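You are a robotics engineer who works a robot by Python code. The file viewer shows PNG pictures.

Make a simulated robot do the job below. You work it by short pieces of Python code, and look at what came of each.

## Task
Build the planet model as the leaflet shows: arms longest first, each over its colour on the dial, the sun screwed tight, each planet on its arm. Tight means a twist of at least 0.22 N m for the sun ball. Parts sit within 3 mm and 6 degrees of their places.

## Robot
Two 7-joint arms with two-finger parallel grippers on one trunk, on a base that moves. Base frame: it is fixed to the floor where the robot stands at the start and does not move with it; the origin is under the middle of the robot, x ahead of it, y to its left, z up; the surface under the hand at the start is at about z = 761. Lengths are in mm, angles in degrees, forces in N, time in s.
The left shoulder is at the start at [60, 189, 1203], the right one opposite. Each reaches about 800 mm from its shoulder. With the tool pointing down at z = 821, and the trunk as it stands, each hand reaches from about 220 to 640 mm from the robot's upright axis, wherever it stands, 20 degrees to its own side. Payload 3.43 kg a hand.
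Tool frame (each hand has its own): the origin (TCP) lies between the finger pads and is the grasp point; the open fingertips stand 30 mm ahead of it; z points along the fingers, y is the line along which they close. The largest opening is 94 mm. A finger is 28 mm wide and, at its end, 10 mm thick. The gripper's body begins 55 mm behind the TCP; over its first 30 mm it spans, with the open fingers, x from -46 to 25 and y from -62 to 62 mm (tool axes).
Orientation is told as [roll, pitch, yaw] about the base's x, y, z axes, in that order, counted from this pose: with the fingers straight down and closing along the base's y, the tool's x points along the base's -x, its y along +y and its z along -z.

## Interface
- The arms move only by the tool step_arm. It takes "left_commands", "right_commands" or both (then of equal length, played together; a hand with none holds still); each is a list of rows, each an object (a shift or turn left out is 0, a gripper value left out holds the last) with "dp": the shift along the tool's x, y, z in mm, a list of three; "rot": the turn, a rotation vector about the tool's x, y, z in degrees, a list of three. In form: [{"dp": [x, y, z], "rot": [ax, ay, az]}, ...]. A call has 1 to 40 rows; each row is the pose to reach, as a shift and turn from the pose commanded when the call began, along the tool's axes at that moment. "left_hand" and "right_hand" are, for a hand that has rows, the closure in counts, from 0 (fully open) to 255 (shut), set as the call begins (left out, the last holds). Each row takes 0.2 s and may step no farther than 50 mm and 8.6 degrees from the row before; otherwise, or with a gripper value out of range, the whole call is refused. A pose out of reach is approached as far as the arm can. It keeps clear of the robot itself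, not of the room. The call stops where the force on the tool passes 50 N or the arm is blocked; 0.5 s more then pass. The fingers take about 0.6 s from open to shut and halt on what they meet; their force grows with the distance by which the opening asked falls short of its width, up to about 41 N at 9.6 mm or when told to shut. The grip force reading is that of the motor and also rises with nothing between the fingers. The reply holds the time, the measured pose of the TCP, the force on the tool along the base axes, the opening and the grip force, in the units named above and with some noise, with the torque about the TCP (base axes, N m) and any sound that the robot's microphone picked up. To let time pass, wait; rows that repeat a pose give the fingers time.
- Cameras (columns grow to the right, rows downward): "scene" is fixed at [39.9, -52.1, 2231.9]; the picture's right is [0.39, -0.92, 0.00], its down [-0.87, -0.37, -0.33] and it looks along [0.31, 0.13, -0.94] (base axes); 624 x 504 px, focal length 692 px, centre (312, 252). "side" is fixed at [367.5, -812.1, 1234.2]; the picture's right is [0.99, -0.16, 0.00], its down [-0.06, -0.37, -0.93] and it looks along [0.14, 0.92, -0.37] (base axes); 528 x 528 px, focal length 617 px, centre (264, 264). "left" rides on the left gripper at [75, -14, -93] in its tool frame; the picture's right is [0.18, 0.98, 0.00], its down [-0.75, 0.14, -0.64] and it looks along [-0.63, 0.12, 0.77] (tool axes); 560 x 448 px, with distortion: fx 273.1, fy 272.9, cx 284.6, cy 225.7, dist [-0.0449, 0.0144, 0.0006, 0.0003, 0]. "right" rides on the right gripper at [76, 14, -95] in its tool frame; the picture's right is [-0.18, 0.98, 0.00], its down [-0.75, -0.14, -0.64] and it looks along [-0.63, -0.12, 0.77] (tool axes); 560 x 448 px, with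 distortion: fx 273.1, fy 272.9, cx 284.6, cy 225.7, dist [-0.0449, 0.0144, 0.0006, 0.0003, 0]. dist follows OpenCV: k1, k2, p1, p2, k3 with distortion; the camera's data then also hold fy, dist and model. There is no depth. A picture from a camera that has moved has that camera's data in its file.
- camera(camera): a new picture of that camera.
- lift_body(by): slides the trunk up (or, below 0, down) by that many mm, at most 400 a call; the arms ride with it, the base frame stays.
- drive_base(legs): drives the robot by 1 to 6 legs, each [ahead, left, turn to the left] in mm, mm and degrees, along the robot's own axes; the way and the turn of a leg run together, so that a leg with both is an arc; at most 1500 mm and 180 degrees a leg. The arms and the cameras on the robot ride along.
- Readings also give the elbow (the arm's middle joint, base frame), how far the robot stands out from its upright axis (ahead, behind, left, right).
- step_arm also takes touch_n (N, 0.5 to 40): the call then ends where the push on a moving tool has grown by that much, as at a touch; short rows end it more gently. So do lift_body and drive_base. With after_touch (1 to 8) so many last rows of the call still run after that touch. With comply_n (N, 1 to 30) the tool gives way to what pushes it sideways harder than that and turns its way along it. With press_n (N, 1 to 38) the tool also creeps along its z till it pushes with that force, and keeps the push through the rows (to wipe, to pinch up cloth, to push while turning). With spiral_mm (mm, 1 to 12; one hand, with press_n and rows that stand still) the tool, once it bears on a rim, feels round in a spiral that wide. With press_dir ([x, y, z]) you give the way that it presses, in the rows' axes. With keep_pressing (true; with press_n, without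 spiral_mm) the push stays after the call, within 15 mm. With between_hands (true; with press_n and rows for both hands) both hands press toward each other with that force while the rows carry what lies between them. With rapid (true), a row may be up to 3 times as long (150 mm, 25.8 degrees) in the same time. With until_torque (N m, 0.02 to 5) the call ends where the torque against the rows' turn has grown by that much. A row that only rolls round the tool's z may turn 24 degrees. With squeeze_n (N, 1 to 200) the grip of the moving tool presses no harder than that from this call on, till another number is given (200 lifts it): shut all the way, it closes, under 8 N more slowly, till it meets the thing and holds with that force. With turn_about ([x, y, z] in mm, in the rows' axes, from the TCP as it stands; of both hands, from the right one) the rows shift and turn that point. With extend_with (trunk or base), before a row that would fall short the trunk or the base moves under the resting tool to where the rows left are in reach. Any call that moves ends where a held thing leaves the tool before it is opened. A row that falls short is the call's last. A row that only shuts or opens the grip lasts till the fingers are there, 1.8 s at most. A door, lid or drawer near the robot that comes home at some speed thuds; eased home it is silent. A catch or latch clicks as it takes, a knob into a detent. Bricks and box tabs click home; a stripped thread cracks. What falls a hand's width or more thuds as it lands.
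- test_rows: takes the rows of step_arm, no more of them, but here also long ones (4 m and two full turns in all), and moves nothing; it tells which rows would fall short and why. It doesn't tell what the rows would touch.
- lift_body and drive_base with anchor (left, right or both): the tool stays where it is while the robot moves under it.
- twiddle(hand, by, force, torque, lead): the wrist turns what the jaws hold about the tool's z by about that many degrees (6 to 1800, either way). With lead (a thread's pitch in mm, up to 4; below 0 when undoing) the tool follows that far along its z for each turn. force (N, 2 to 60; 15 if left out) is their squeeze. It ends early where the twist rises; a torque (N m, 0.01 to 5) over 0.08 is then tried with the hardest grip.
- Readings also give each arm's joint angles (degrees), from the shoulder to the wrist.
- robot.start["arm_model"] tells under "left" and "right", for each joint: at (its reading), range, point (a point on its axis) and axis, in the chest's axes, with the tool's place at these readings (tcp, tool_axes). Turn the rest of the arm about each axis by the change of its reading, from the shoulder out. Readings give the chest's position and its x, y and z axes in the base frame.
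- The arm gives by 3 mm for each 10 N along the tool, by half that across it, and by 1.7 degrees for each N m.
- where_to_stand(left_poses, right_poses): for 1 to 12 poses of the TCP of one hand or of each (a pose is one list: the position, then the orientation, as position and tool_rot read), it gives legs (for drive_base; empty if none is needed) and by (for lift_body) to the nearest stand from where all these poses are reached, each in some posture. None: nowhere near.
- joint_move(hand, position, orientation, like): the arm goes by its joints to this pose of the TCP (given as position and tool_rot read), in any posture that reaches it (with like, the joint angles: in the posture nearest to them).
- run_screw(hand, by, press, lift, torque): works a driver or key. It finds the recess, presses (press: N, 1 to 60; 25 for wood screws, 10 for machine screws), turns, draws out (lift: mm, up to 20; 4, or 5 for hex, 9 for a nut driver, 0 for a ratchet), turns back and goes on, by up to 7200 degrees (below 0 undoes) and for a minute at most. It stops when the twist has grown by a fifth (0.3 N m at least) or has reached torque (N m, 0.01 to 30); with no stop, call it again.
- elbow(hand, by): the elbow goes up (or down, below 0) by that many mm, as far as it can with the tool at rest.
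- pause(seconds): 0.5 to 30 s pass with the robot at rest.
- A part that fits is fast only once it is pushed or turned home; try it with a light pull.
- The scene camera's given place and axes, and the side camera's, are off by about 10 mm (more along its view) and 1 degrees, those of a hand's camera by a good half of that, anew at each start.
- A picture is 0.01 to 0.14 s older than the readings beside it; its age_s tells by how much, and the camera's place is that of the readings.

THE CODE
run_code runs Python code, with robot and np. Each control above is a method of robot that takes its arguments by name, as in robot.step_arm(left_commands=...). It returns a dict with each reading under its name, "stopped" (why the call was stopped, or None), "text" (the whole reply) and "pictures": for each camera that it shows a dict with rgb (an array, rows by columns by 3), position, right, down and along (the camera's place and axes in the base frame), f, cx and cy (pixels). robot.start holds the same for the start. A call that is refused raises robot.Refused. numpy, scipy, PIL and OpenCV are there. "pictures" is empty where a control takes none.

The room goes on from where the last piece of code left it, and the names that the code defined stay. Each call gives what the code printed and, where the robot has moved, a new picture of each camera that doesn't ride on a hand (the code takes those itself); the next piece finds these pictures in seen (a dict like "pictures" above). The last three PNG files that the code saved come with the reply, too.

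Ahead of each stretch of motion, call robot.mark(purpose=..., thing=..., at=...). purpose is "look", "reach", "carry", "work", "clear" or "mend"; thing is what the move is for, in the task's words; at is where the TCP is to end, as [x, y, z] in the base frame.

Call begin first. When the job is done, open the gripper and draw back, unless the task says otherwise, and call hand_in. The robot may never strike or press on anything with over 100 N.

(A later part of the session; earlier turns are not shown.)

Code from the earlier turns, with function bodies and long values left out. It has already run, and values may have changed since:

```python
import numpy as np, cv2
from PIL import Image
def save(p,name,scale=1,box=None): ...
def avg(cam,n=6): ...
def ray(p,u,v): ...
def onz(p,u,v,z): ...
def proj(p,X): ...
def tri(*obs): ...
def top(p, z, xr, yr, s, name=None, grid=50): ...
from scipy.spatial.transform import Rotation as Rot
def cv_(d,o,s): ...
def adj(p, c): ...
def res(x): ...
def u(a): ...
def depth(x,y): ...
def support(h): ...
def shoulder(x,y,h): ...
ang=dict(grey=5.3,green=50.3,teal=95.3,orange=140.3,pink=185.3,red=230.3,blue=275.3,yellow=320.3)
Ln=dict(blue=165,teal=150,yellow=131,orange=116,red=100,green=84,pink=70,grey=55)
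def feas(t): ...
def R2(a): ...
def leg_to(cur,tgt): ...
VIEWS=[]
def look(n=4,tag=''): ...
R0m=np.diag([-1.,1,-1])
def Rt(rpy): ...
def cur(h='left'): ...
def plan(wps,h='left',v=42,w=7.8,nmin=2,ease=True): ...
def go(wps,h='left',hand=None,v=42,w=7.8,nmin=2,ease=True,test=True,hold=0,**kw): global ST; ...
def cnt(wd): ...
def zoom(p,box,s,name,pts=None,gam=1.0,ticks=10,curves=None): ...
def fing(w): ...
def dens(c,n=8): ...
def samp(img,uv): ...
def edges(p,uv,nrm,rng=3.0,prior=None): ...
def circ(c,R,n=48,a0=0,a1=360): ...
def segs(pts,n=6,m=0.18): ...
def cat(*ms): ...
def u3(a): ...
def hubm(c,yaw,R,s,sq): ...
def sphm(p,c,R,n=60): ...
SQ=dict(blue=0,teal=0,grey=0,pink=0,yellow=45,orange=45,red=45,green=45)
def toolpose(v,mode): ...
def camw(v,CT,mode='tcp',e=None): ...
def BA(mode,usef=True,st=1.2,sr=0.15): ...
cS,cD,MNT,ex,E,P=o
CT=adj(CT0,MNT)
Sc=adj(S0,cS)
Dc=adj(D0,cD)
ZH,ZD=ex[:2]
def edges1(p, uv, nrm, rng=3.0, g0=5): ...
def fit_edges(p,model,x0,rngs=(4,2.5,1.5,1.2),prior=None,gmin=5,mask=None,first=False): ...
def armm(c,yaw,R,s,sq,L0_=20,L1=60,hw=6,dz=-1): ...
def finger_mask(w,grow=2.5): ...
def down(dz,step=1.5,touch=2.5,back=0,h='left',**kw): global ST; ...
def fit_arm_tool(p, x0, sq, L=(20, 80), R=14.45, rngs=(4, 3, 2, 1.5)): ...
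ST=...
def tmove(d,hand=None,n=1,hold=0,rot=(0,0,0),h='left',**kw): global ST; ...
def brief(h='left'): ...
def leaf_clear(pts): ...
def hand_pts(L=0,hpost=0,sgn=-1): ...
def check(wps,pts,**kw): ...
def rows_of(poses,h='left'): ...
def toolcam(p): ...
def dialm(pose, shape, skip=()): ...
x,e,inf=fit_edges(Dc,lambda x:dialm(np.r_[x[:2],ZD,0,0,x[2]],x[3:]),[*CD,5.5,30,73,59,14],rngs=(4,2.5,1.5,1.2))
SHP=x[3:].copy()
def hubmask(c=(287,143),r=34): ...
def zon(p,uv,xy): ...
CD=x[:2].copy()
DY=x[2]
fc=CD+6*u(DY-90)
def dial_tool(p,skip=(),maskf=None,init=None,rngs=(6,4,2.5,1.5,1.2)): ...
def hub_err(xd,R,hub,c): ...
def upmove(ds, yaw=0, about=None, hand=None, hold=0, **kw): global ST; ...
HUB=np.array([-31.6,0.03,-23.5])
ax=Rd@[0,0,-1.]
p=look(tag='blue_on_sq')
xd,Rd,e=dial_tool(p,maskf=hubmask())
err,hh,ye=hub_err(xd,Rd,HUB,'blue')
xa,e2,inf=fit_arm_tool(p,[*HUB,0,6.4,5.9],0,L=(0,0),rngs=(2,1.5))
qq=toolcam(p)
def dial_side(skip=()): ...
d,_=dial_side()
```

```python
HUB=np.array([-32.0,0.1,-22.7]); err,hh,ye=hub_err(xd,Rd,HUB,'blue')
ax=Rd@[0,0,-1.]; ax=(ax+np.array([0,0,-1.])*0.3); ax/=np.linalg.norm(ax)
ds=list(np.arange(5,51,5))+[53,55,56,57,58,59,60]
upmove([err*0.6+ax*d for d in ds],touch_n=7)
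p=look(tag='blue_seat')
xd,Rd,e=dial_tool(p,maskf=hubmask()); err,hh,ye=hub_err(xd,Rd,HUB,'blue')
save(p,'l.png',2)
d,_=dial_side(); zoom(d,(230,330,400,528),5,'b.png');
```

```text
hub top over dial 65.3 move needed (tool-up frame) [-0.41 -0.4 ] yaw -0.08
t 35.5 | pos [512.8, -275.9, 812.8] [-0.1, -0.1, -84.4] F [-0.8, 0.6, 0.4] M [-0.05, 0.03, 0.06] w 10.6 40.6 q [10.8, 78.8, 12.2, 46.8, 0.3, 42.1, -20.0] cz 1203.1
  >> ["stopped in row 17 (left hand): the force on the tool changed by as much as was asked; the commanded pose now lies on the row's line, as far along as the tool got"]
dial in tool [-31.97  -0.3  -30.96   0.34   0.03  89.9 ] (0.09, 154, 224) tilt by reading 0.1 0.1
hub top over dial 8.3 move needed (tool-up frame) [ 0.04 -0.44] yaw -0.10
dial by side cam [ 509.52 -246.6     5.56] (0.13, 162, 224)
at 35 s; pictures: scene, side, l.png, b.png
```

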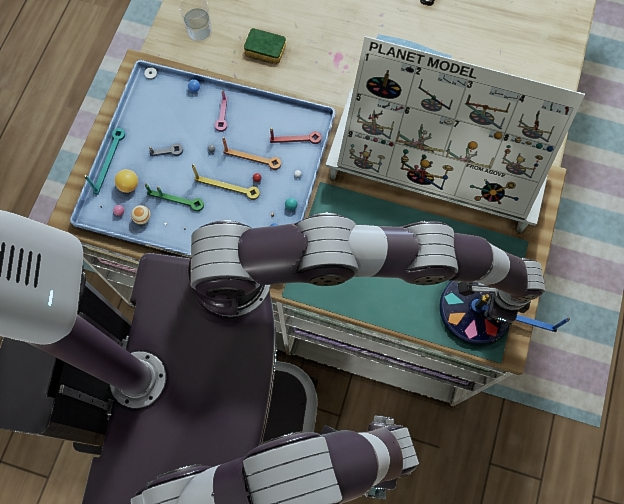

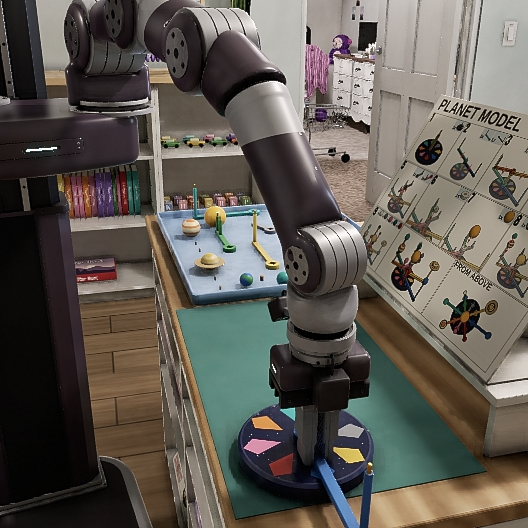

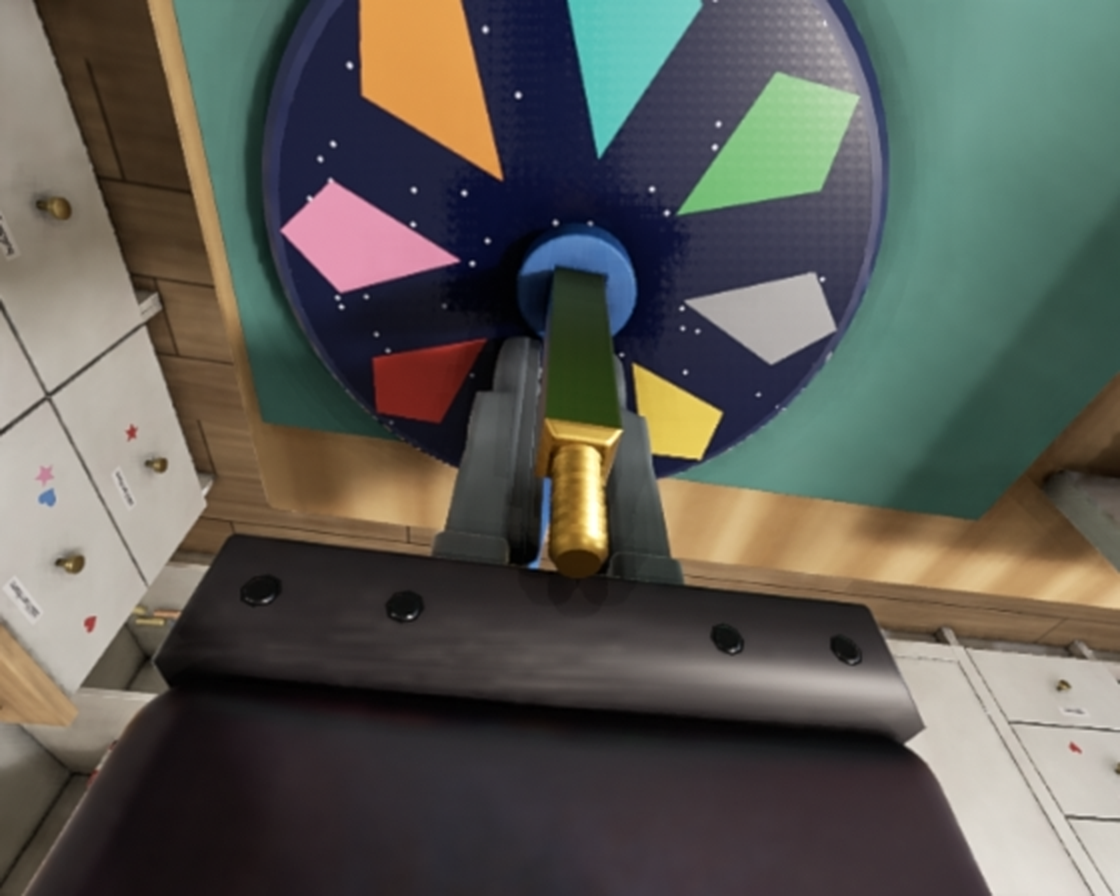

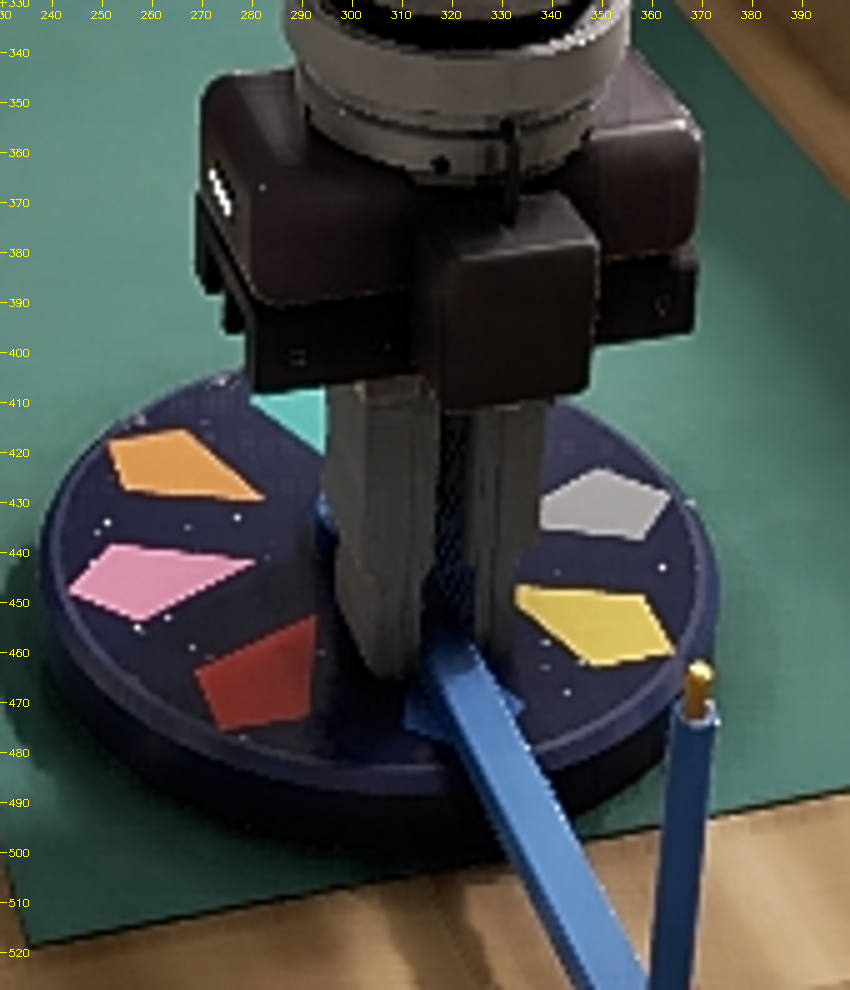

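```python
def release(wd,rise,thing,extra=None):
    global ST
    c=cur(); robot.mark(purpose='clear',thing=thing,at=[float(c[0]),float(c[1]),float(c[2]+rise)])
    poses=np.array([c,c]+list(plan([np.r_[c[:2],c[2]+rise,c[3:]]] if extra is None else extra,v=32)))
    ST=robot.step_arm(left_commands=rows_of(poses),left_hand=cnt(wd)); brief()
def drive(tgt,thing,at,purpose='reach'):
    global ST
    leg,cl,path=leg_to(ST['robot x, y, heading'],tgt); print('leg',np.round(leg,1),'clearance',round(cl,1)); assert cl>22
    robot.mark(purpose=purpose,thing=thing,at=[float(a) for a in at])
    ST=robot.drive_base(legs=[leg]); brief(); print(ST['robot x, y, heading'],'shoulder',shoulder(*ST['robot x, y, heading']))
release(24,125,'blue arm')
p=look(tag='after_blue'); save(p,'l.png',2)
drive((76,182,-66),'teal arm',[547,658,796])
```

```text
t 37.8 | pos [511.1, -277.6, 936.5] [0.0, 0.4, -84.4] F [-0.4, 0.2, 1.0] M [-0.01, 0.0, 0.0] w 23.5 0.2 q [10.6, 59.2, 13.5, 59.2, -0.1, 48.4, -19.4] cz 1203.2
leg [ 18.5 -22.6   9.2] clearance 29.2
t 39.0 | pos [570.0, -227.7, 937.8] [-0.1, 0.4, -75.1] F [-0.7, -0.6, 0.9] M [-0.02, 0.03, 0.01] w 23.5 0.1 q [10.6, 59.1, 13.5, 59.2, -0.1, 48.5, -19.4] cz 1202.9
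[71.9, 180.6, -66.2] shoulder [267.17 202.24]
at 39 s; pictures: scene, side, l.png
```

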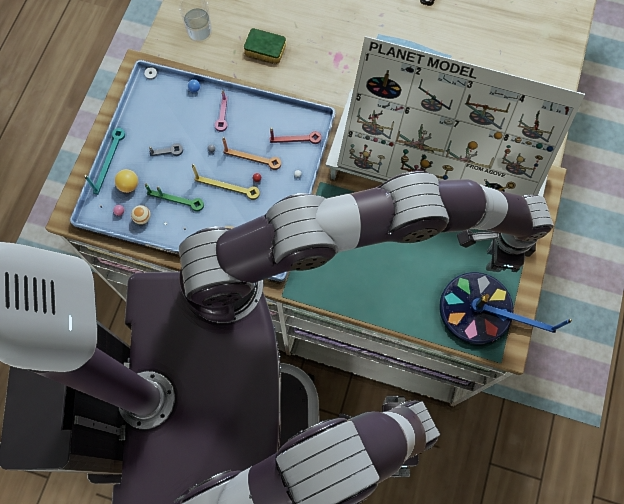

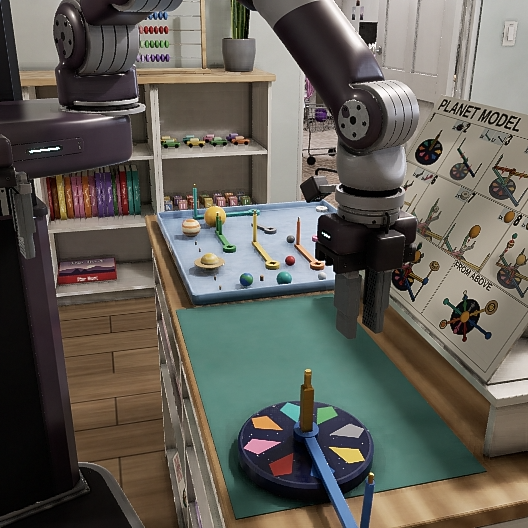

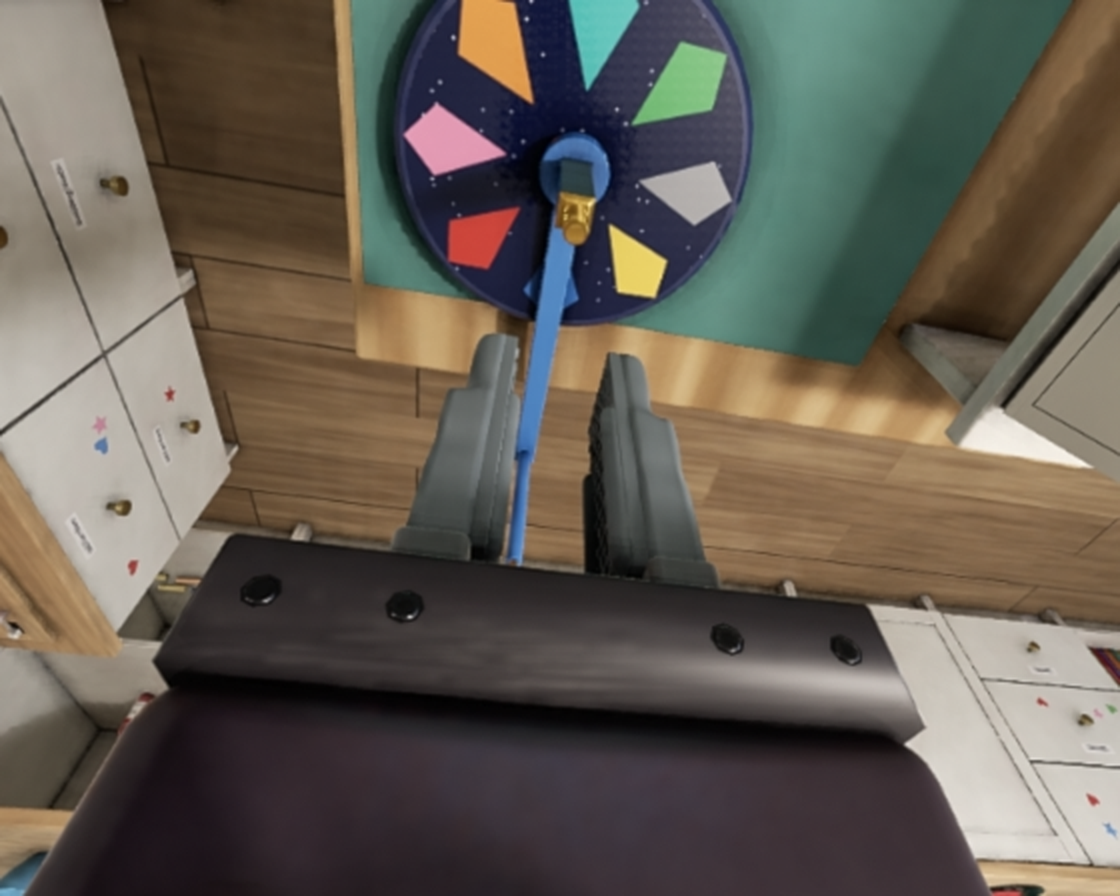

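```python
YAW={c:np.degrees(np.arctan2(*(P[c+'_t']-P[c+'_h'])[[1,0]]))%360 for c in SQ}; print(YAW)
c='teal'; g=P[c+'_h'][:2]+32*u(YAW[c])
wps=[[545,100,945,0,0,25],[530,450,930,0,0,125],[g[0],g[1]-25,885,0,0,180],[*g,845,0,0,YAW[c]]]
assert check(wps,hand_pts(),w=8.2)>25
robot.mark(purpose='reach',thing='teal arm',at=[float(g[0]),float(g[1]),796])
go(wps,w=8.2)
def arm_hover(c,L=(20,90),z=None):
    p=look(tag=c+'_hover'); Rw=Rt(p['rot'])@R0m; h0=Rw.T@(P[c+'_h']-p['tcp']); qq=toolcam(p); y0=((YAW[c]-p['rot'][2]+180)%360)-180
    fm=finger_mask(p['w'])
    x,e,inf=fit_edges(qq,lambda x:armm(np.r_[x[:2],h0[2]],y0,14.45,6.42,SQ[c],0,0),h0[:2],rngs=(7,5,3),mask=fm)
    x,e,inf=fit_edges(qq,lambda x:armm(x[:3],x[3],14.45,6.42,SQ[c],L[0],L[1],x[4]),[*x,h0[2],y0,6],rngs=(4,3,2,1.5),first=True,mask=fm,prior=lambda x:[(x[2]-h0[2])/1.5,(x[4]-6)/.3])
    print('expected',h0,y0,'measured',x,inf)
    zoom(p,(170,40,420,300),4,'a.png',pts=e); return p,x
p,xa=arm_hover('teal'); save(p,'l.png',2)
```

```text
{'blue': np.float64(113.24901398807906), 'teal': np.float64(188.71549738281394), 'grey': np.float64(122.26864126733216), 'pink': np.float64(17.686176255745345), 'yellow': np.float64(97.49885606873355), 'orange': np.float64(97.99346351352814), 'red': np.float64(117.12023321335214), 'green': np.float64(98.04218203249455)}
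rows 35 leaflet clearance 92 at [537.74 226.2  942.78   0.     0.    61.32] radius 272.0 535.0
t 47.1 | pos [546.2, 656.4, 844.3] [0.1, 0.1, -171.3] F [-0.1, 1.0, -0.3] M [0.02, 0.02, 0.0] w 23.5 0.0 q [125.2, 74.8, 12.5, 47.9, 0.2, 44.6, 129.6] cz 1204.0
expected [-32.9   -1.72 -70.92] 0.015497382813919103 measured [-33.19   0.23 -69.63  -0.72   6.04] (0.21, 85, 92)
at 47 s; pictures: scene, side, a.png, l.png
```

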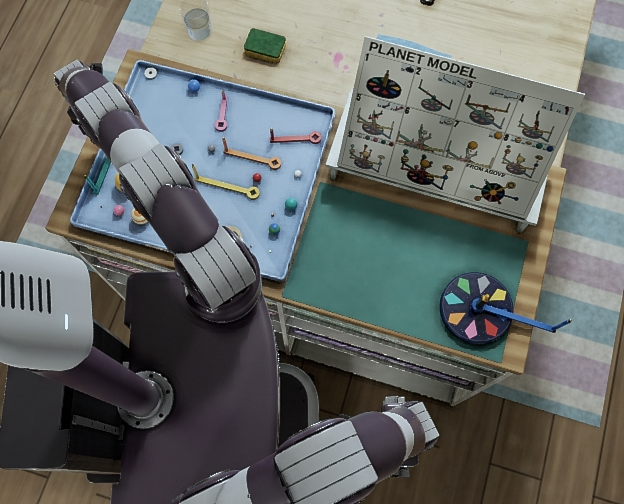

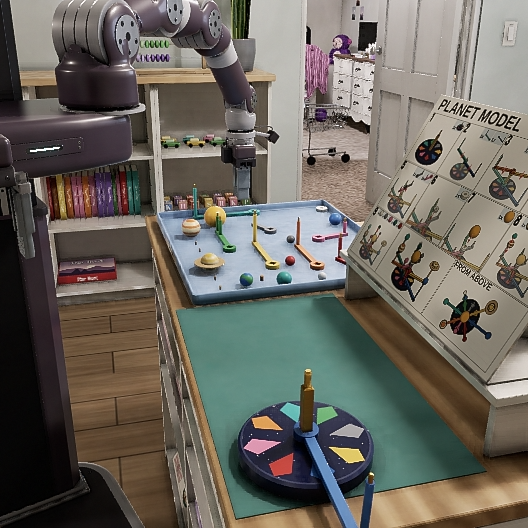

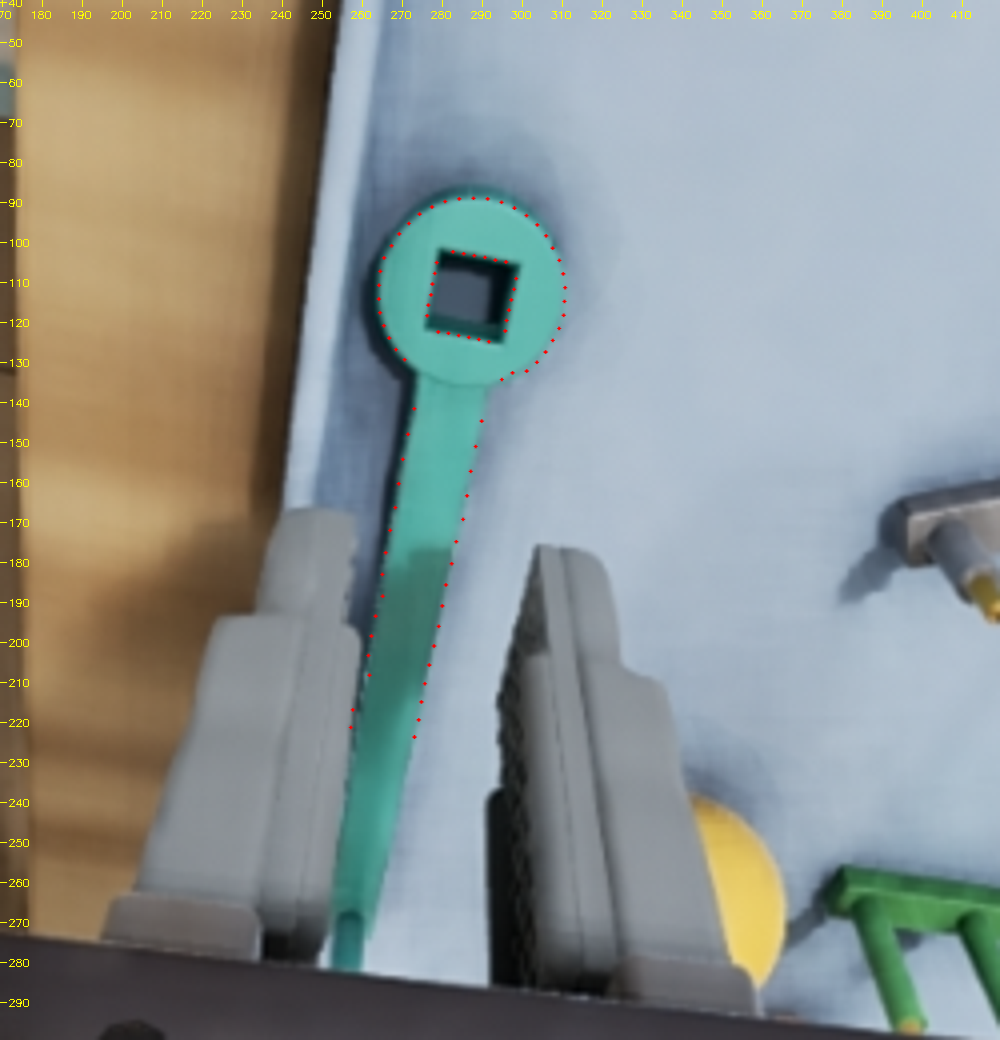

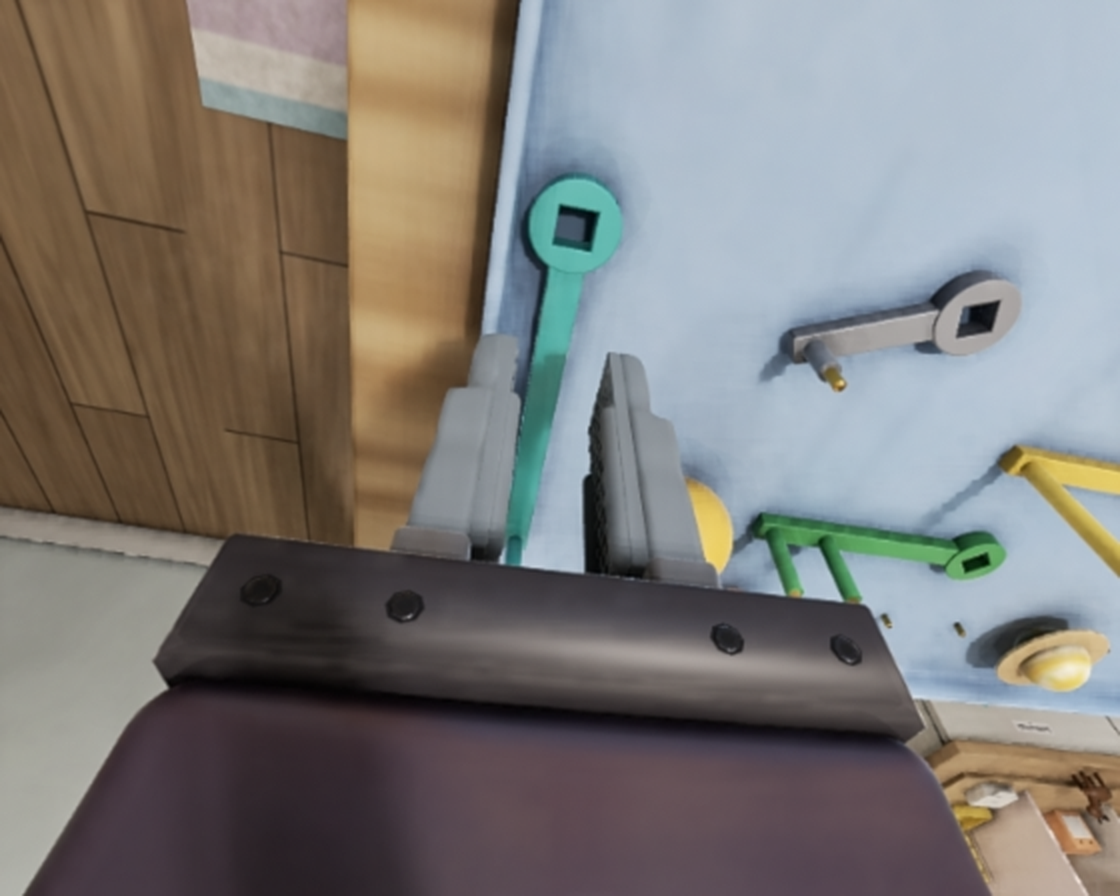

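```python
qq=toolcam(p)
for nm,uv,z in [('rim in',(250,150),-58),('rim in',(255,115),-58),('rim in',(262.5,50),-58),('rim out',(242.5,150),-58),('foot',(256,150),-78),('foot',(269,55),-78)]:
    print(nm,onz(qq,*uv,z))
# wall height: left rim in side camera, corner (far left) in several views
print('corner',tri((Dc,170+1062/7-.5,170+210/7-.5),(Sc,60+310/4-.5,40+85/4-.5),(camw(VIEWS[3],CT),124,249)))
print('near right corner',tri((Dc,170+163/7-.5,170+872/7-.5),(Sc,60+893/4-.5,40+958/4-.5),(camw(VIEWS[0],CT),44.5,172.5)))
# finger outline
for uv in [(237,170),(233.5,192),(223.5,194),(218,222)]:
    o,d=ray(CT,*uv); print(uv,o+d*(14-o[0])/d[0])
zoom(p,(225,40,305,200),8,'a.png',gam=1.3);
```

```text
rim in [-10.58 -19.62 -58.  ]
rim in [-32.76 -19.01 -58.  ]
rim in [-66.02 -19.06 -58.  ]
rim out [ -9.75 -24.28 -58.  ]
foot [ -1.97 -16.37 -78.  ]
foot [-61.67 -15.9  -78.  ]
corner (array([767.04, 708.84, 781.46]), [1.9, 0.7, 1.9])
near right corner (array([403.27, 166.09, 780.23]), [2.6, 3.9, 4.1])
(237, 170) [ 14.   -23.62  24.26]
(233.5, 192) [ 14.   -22.51   3.35]
(223.5, 194) [ 14.   -26.67   0.54]
(218, 222) [ 14.   -25.51 -19.51]
at 47 s; pictures: a.png
```

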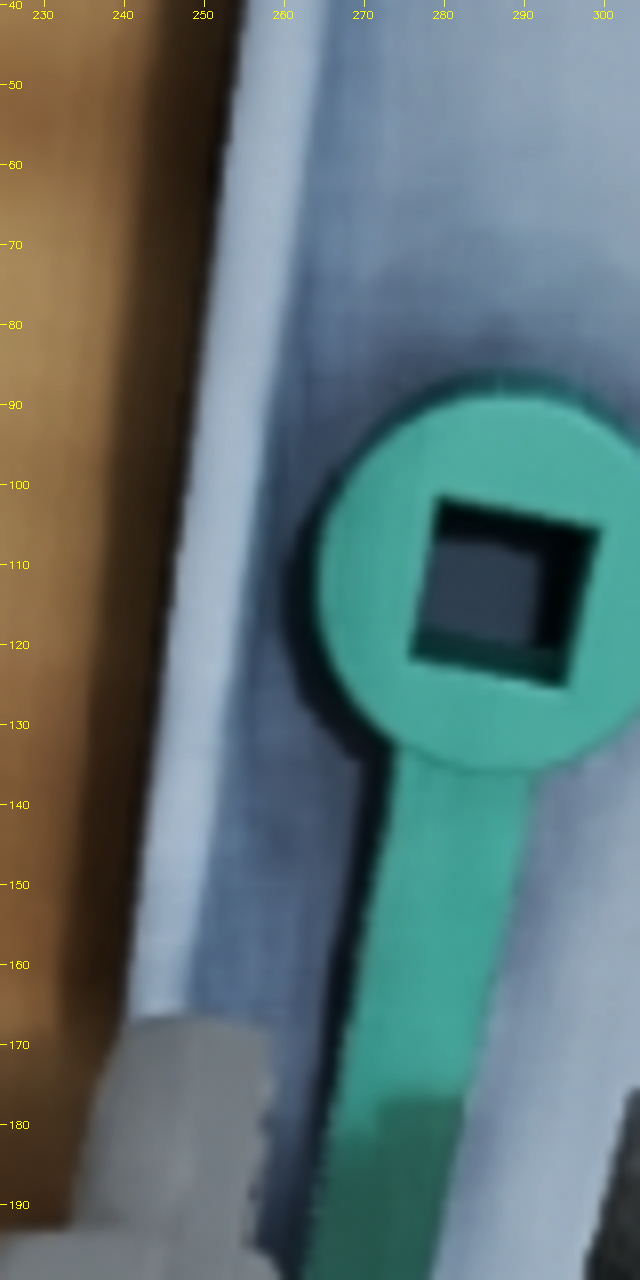

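```python
def arm_again(c,x0,L=(20,90),box=(200,60,380,260)):
    p=look(tag=c+'_low'); qq=toolcam(p); fm=finger_mask(p['w'])
    x,e,inf=fit_edges(qq,lambda x:armm(np.r_[x[:2],x0[2]],x0[3],14.45,6.42,SQ[c],0,0),x0[:2],rngs=(6,4,3),mask=fm)
    x,e,inf=fit_edges(qq,lambda x:armm(x[:3],x[3],14.45,6.42,SQ[c],L[0],L[1],x[4]),[*x,x0[2],x0[3],6],rngs=(4,3,2,1.5),first=True,mask=fm,prior=lambda x:[(x[2]-x0[2])/1.0,(x[4]-6)/.3])
    print('expected',np.array(x0),'measured',x,inf)
    zoom(p,box,5,'a.png',pts=e); return p,x
def to_hub(xa,tgt,yaw=True):
    # shift (tool-up frame) and turn that bring the hub to tgt in the tool-up frame
    ye=xa[3] if yaw else 0
    return np.array(xa[:3])-Rot.from_euler('z',ye,degrees=True).apply(tgt),ye
d,ye=to_hub(xa,[-32,-2.0,-41.5]); print(d,ye)
upmove([d*[s2,s2,s] for s,s2 in[(.15,.4),(.45,.8),(.75,1),(.93,1),(1,1)]],yaw=ye,hand=cnt(18.5))
p,xa=arm_again('teal',[-32,-2,-41.5,0])
qq=toolcam(p)
```

```text
[ -1.17   1.83 -28.13] -0.7195057264245646
t 48.5 | pos [547.7, 655.3, 814.6] [0.1, 0.0, -171.8] F [-0.2, 0.3, -0.1] M [-0.01, -0.01, -0.02] w 18.8 0.1 q [124.9, 80.1, 11.4, 44.1, 0.2, 44.3, 129.3] cz 1204.0
expected [-32.   -2.  -41.5   0. ] measured [-32.17  -2.28 -41.85  -0.17   6.08] (0.15, 68, 92)
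at 49 s; pictures: scene, side, a.png
```

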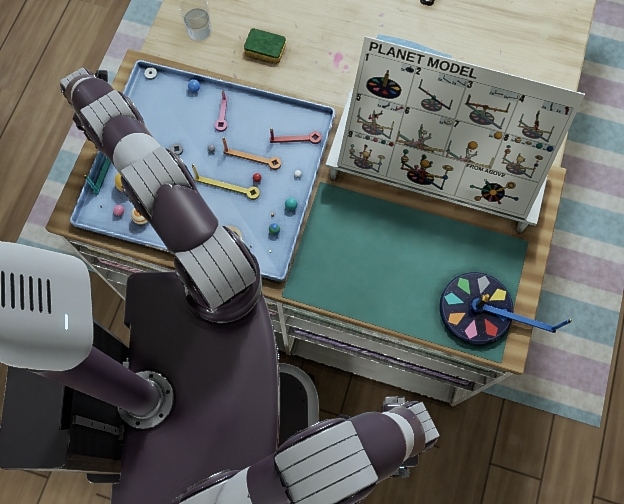

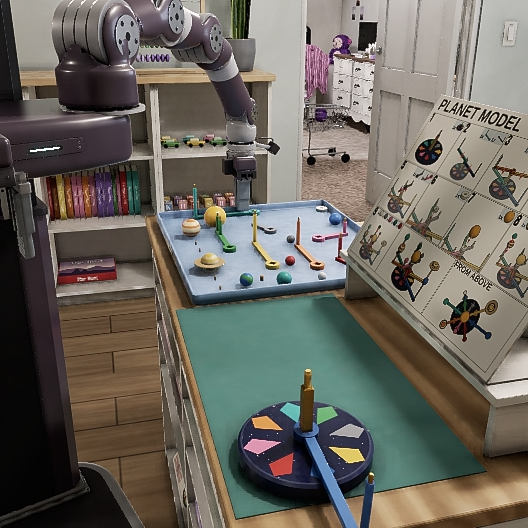

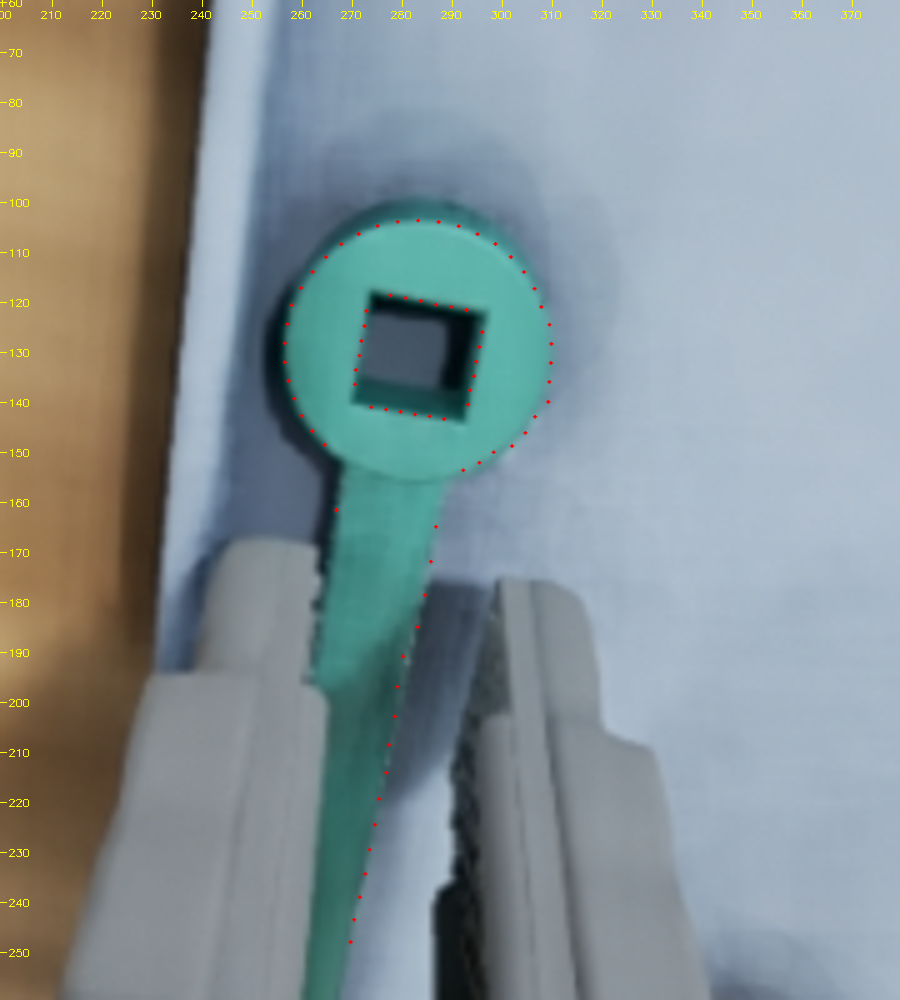

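```python
d,ye=to_hub(xa,[-32,-2.2,-23.0],yaw=False)
upmove([d*s for s in(.2,.45,.65,.82,.94,1)],touch_n=3)
p,xa=arm_again('teal',[-32,-2.2,-23,0])
if xa[2]>-24.8:
    tmove([0,0,0],hand=255,hold=3)
    p,xa=arm_again('teal',[xa[0],0,xa[2],0],L=(0,0))
```

```text
t 50.0 | pos [546.2, 654.9, 798.0] [0.1, 0.0, -171.8] F [-0.1, 0.1, -0.4] M [0.02, 0.03, -0.03] w 18.8 0.2 q [125.0, 84.2, 10.3, 41.1, 0.2, 44.5, 129.2] cz 1204.0
expected [-32.   -2.2 -23.    0. ] measured [-32.56  -2.46 -23.37  -0.04   6.06] (0.16, 64, 92)
t 51.2 | pos [546.3, 654.7, 797.9] [0.2, 0.0, -171.8] F [0.2, 0.4, 1.1] M [0.04, 0.0, 0.0] w 10.7 40.7 q [125.0, 84.2, 10.3, 41.0, 0.2, 44.5, 129.3] cz 1204.0
expected [-32.56   0.   -23.37   0.  ] measured [-32.63  -0.11 -22.98   0.37   6.  ] (0.18, 52, 60)
at 51 s; pictures: scene, side, a.png
```

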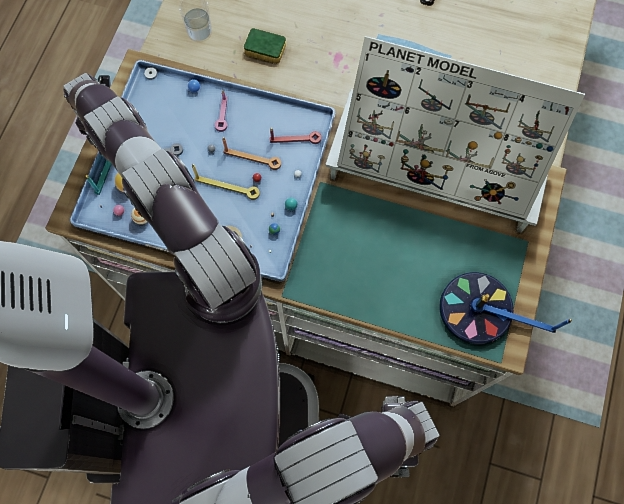

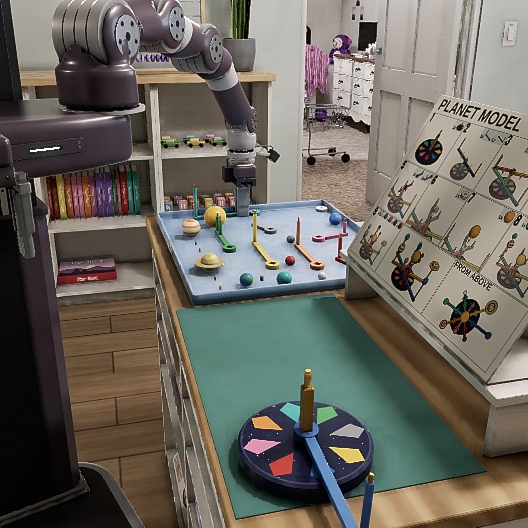

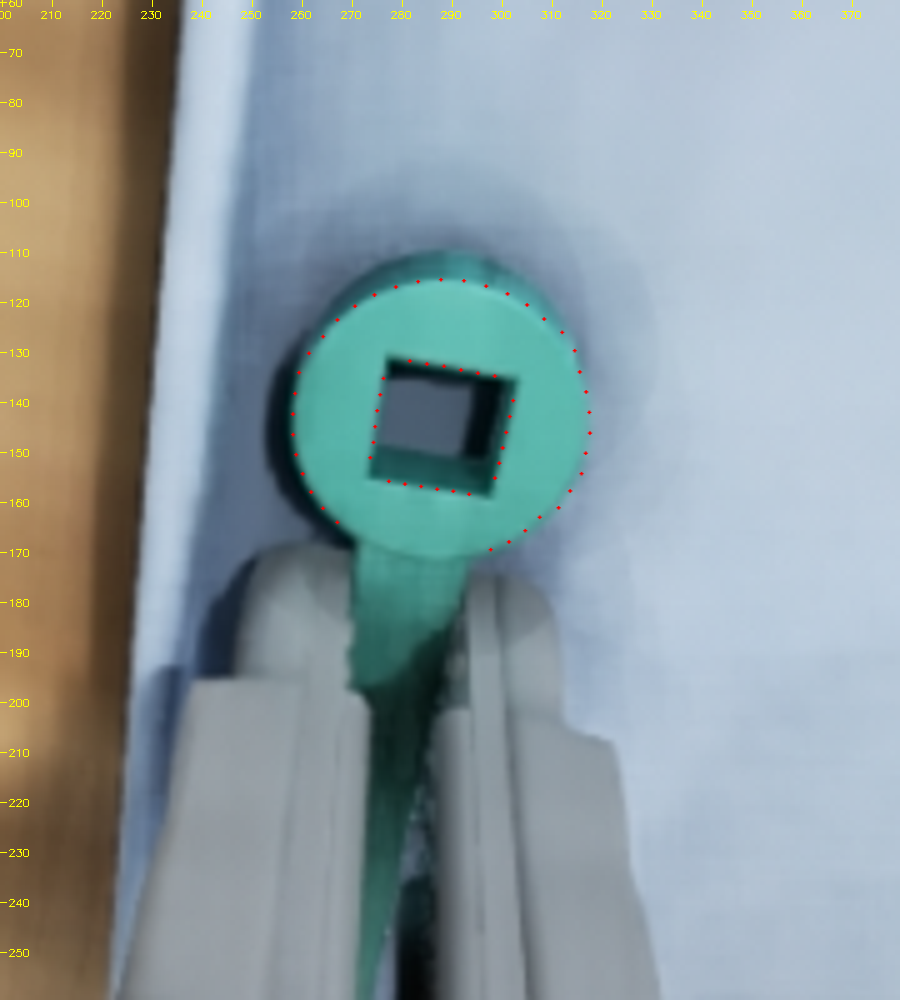

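```python
HUB=np.array([-32.6,-0.1,-23.1])
ORD='blue teal yellow orange red green pink grey'.split()
HP=dict(blue=87,teal=79,yellow=71,orange=61,red=53,green=42,pink=35,grey=23)
def arm_yaw(c): return ang[c]-ang['grey']+DY
def placed_mask(p,upto,hubc=True):
    # hide what the arms already placed, the held hub and the fingers cover
    q=camw(p,CT); im=np.zeros((448,560),np.uint8)
    for k,c in enumerate(ORD[:upto]):
        d=u3(arm_yaw(c)); n=u3(arm_yaw(c)+90); L=(113 if c=='green' else Ln[c])+6
        for s0 in np.arange(0,L,10):
            pts=np.array([np.r_[CD,ZD+9*k+z]+d*s+n*t for z in(0,9) for s in(s0,min(L,s0+10)) for t in(-7,7)])
            if ((pts-q['position'])@q['along']).min()>30: cv2.fillConvexPoly(im,cv2.convexHull(np.round(np.clip(proj(q,pts),-2000,2000)).astype(np.int32)),1)
    fm=finger_mask(p['w'])
    def f(uv):
        ok=fm(uv)&(im[np.clip(np.round(uv[:,1]).astype(int),0,447),np.clip(np.round(uv[:,0]).astype(int),0,559)]==0)
        return ok&(np.hypot(*(uv-proj(toolcam(p),HUB)).T)>34) if hubc else ok
    return f
def measure_dial(c,init=None,show=True):
    p=look(tag=c+'_dial'); k=ORD.index(c)
    xd,Rd,e=dial_tool(p,maskf=placed_mask(p,k),init=init,rngs=(7,4,2.5,1.5,1.2)); err,hh,ye=hub_err(xd,Rd,HUB,c); qq=toolcam(p)
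    if show: zoom(p,(150,0,430,230),4,'a.png',pts=e,curves=[proj(qq,xd[:3]+(circ(np.array([0,0,90.5]),4,40,0,369)[0])@Rd.T)],gam=0.8)
    return p,xd,Rd,err,hh,ye
c='teal'; yaw=arm_yaw(c); g=CD+32.6*u(yaw); c0=cur()
wps=[[c0[0],c0[1]-1,835,0,0,c0[5]],[545,570,915,0,0,175],[530,200,945,0,0,125],[*g,925,0,0,yaw]]
assert check(wps,hand_pts(Ln[c],HP[c]))>25
robot.mark(purpose='carry',thing='teal arm',at=[float(g[0]),float(g[1]),824])
go(wps)
p,xd,Rd,err,hh,ye=measure_dial(c)
```

```text
rows 25 leaflet clearance 94 at [533.69 277.96 943.82   0.     0.   133.41] radius 263.0 532.0
t 57.2 | pos [506.8, -213.4, 923.1] [0.0, -0.1, 95.2] F [-0.8, -0.2, 0.1] M [0.02, 0.0, -0.04] w 10.7 41.0 q [5.4, 49.6, 22.2, 70.3, -0.3, 37.8, 156.1] cz 1203.0
dial in tool [ -31.12    1.7  -142.66    0.37    0.09  -89.7 ] (0.09, 154, 224) tilt by reading -0.0 0.1
hub top over dial 119.6 move needed (tool-up frame) [1.66 1.02] yaw 0.30
at 57 s; pictures: scene, side, a.png
```

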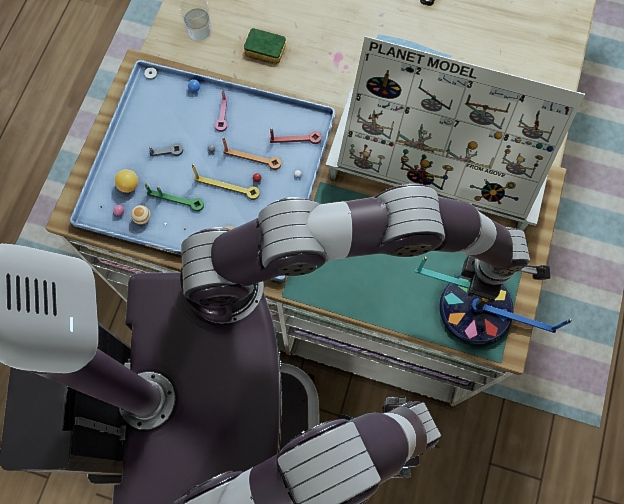

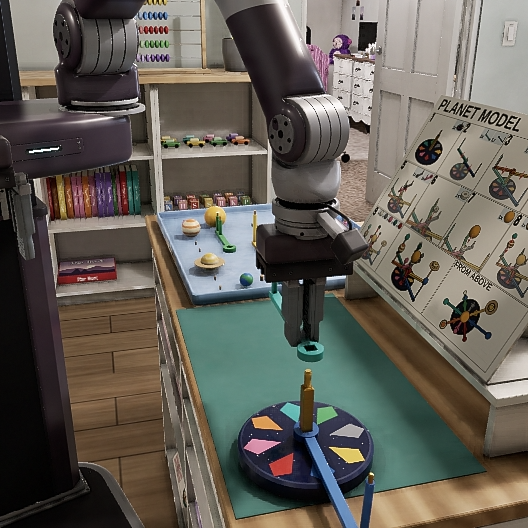

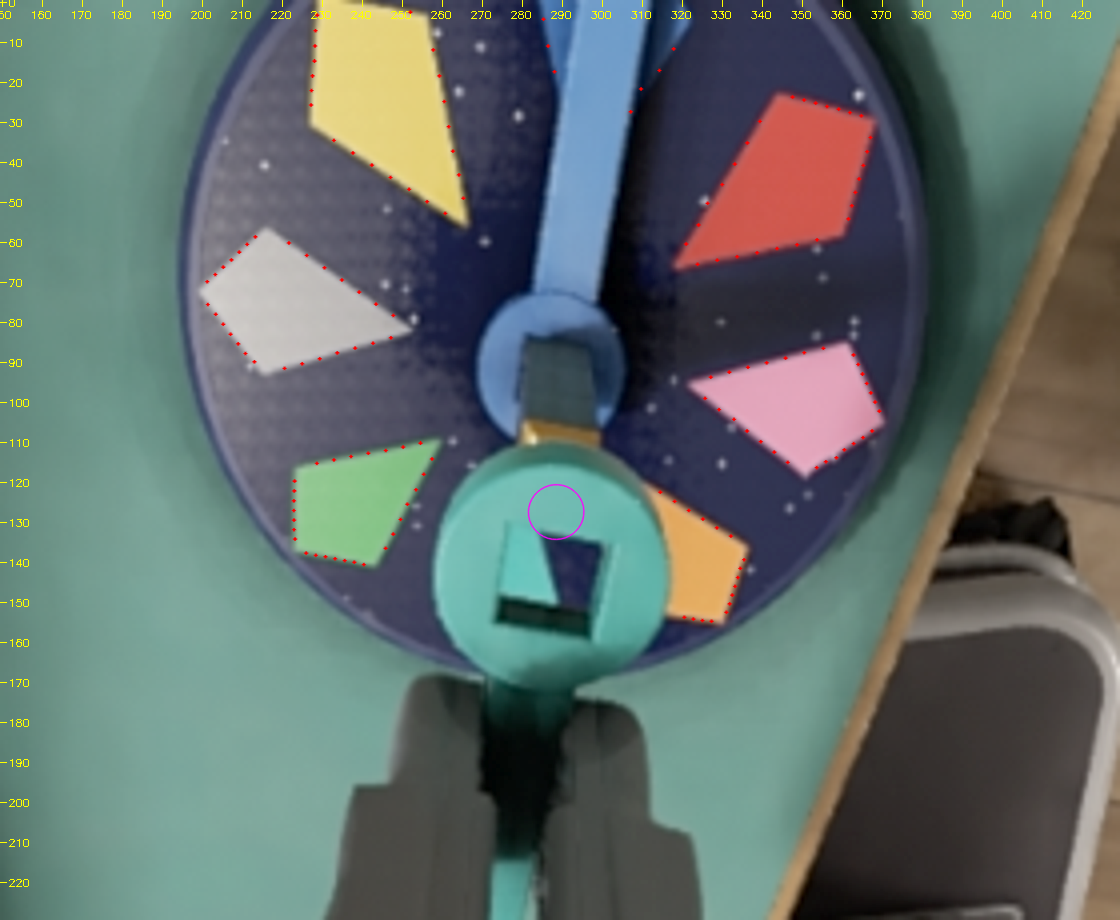

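```python
def onto_screw(c,xd,Rd,err,hh,ye):
    ax=Rd@[0,0,-1.]; D=hh-84
    n=int(np.ceil((D-6)/5)); ds=[3]+list(np.linspace(3,D-3,n+1)[1:])+[D]
    upmove([err*min(1,(i+1)/2)+ax*d for i,d in enumerate(ds)],yaw=ye,about=HUB,touch_n=4)
    if ST['stopped']: raise RuntimeError('touched early')
    return measure_dial(c,init=np.r_[xd[:3]-err-ax*D,0,0,xd[5]-ye])
def slide_home(c,xd,Rd,err,hh,ye):
    k=ORD.index(c); ax=Rd@[0,0,-1.]+np.array([0,0,-.3]); ax/=np.linalg.norm(ax); D=hh-(9*k+8.5)
    ds=[0.5,2.5,5,8]; 
    if D>14: ds+=list(np.linspace(8,D-3,int(np.ceil((D-11)/5))+1)[1:])
    ds=[d for d in ds if d<=D-2.9]+list(D+np.array([-1.5,0,1,2,3,4,5]))
    cw=cur(); robot.mark(purpose='work',thing=c+' arm',at=[float(cw[0]),float(cw[1]),float(cw[2]-D)])
    upmove([err+ax*d for d in ds],yaw=[ye]*len(ds),about=HUB,touch_n=7)
    return measure_dial(c,init=np.r_[xd[:3]-err-ax*D,0,0,xd[5]-ye])
p,xd,Rd,err,hh,ye=onto_screw(c,xd,Rd,err,hh,ye)
Image.open('a.png').save('b.png')
assert np.linalg.norm(err)<2
p,xd,Rd,err,hh,ye=slide_home(c,xd,Rd,err,hh,ye)
d,_=dial_side(); zoom(d,(230,330,400,528),5,'c.png');
```

```text
t 59.2 | pos [502.6, -211.0, 886.1] [-0.1, -0.2, 95.8] F [-1.2, -0.2, 0.0] M [0.0, 0.01, -0.03] w 10.7 40.8 q [5.1, 54.4, 23.2, 68.0, -0.3, 34.5, 156.9] cz 1203.0
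dial in tool [ -33.48   -1.84 -104.56    0.34    0.21  -90.18] (0.08, 152, 224) tilt by reading 0.1 0.2
hub top over dial 81.5 move needed (tool-up frame) [-0.58 -2.22] yaw -0.18
Traceback (most recent call last):
  File "code36", line 18, in <module>
    assert np.linalg.norm(err)<2
           ^^^^^^^^^^^^^^^^^^^^^
AssertionError
at 59 s; pictures: scene, side, a.png, b.png
```

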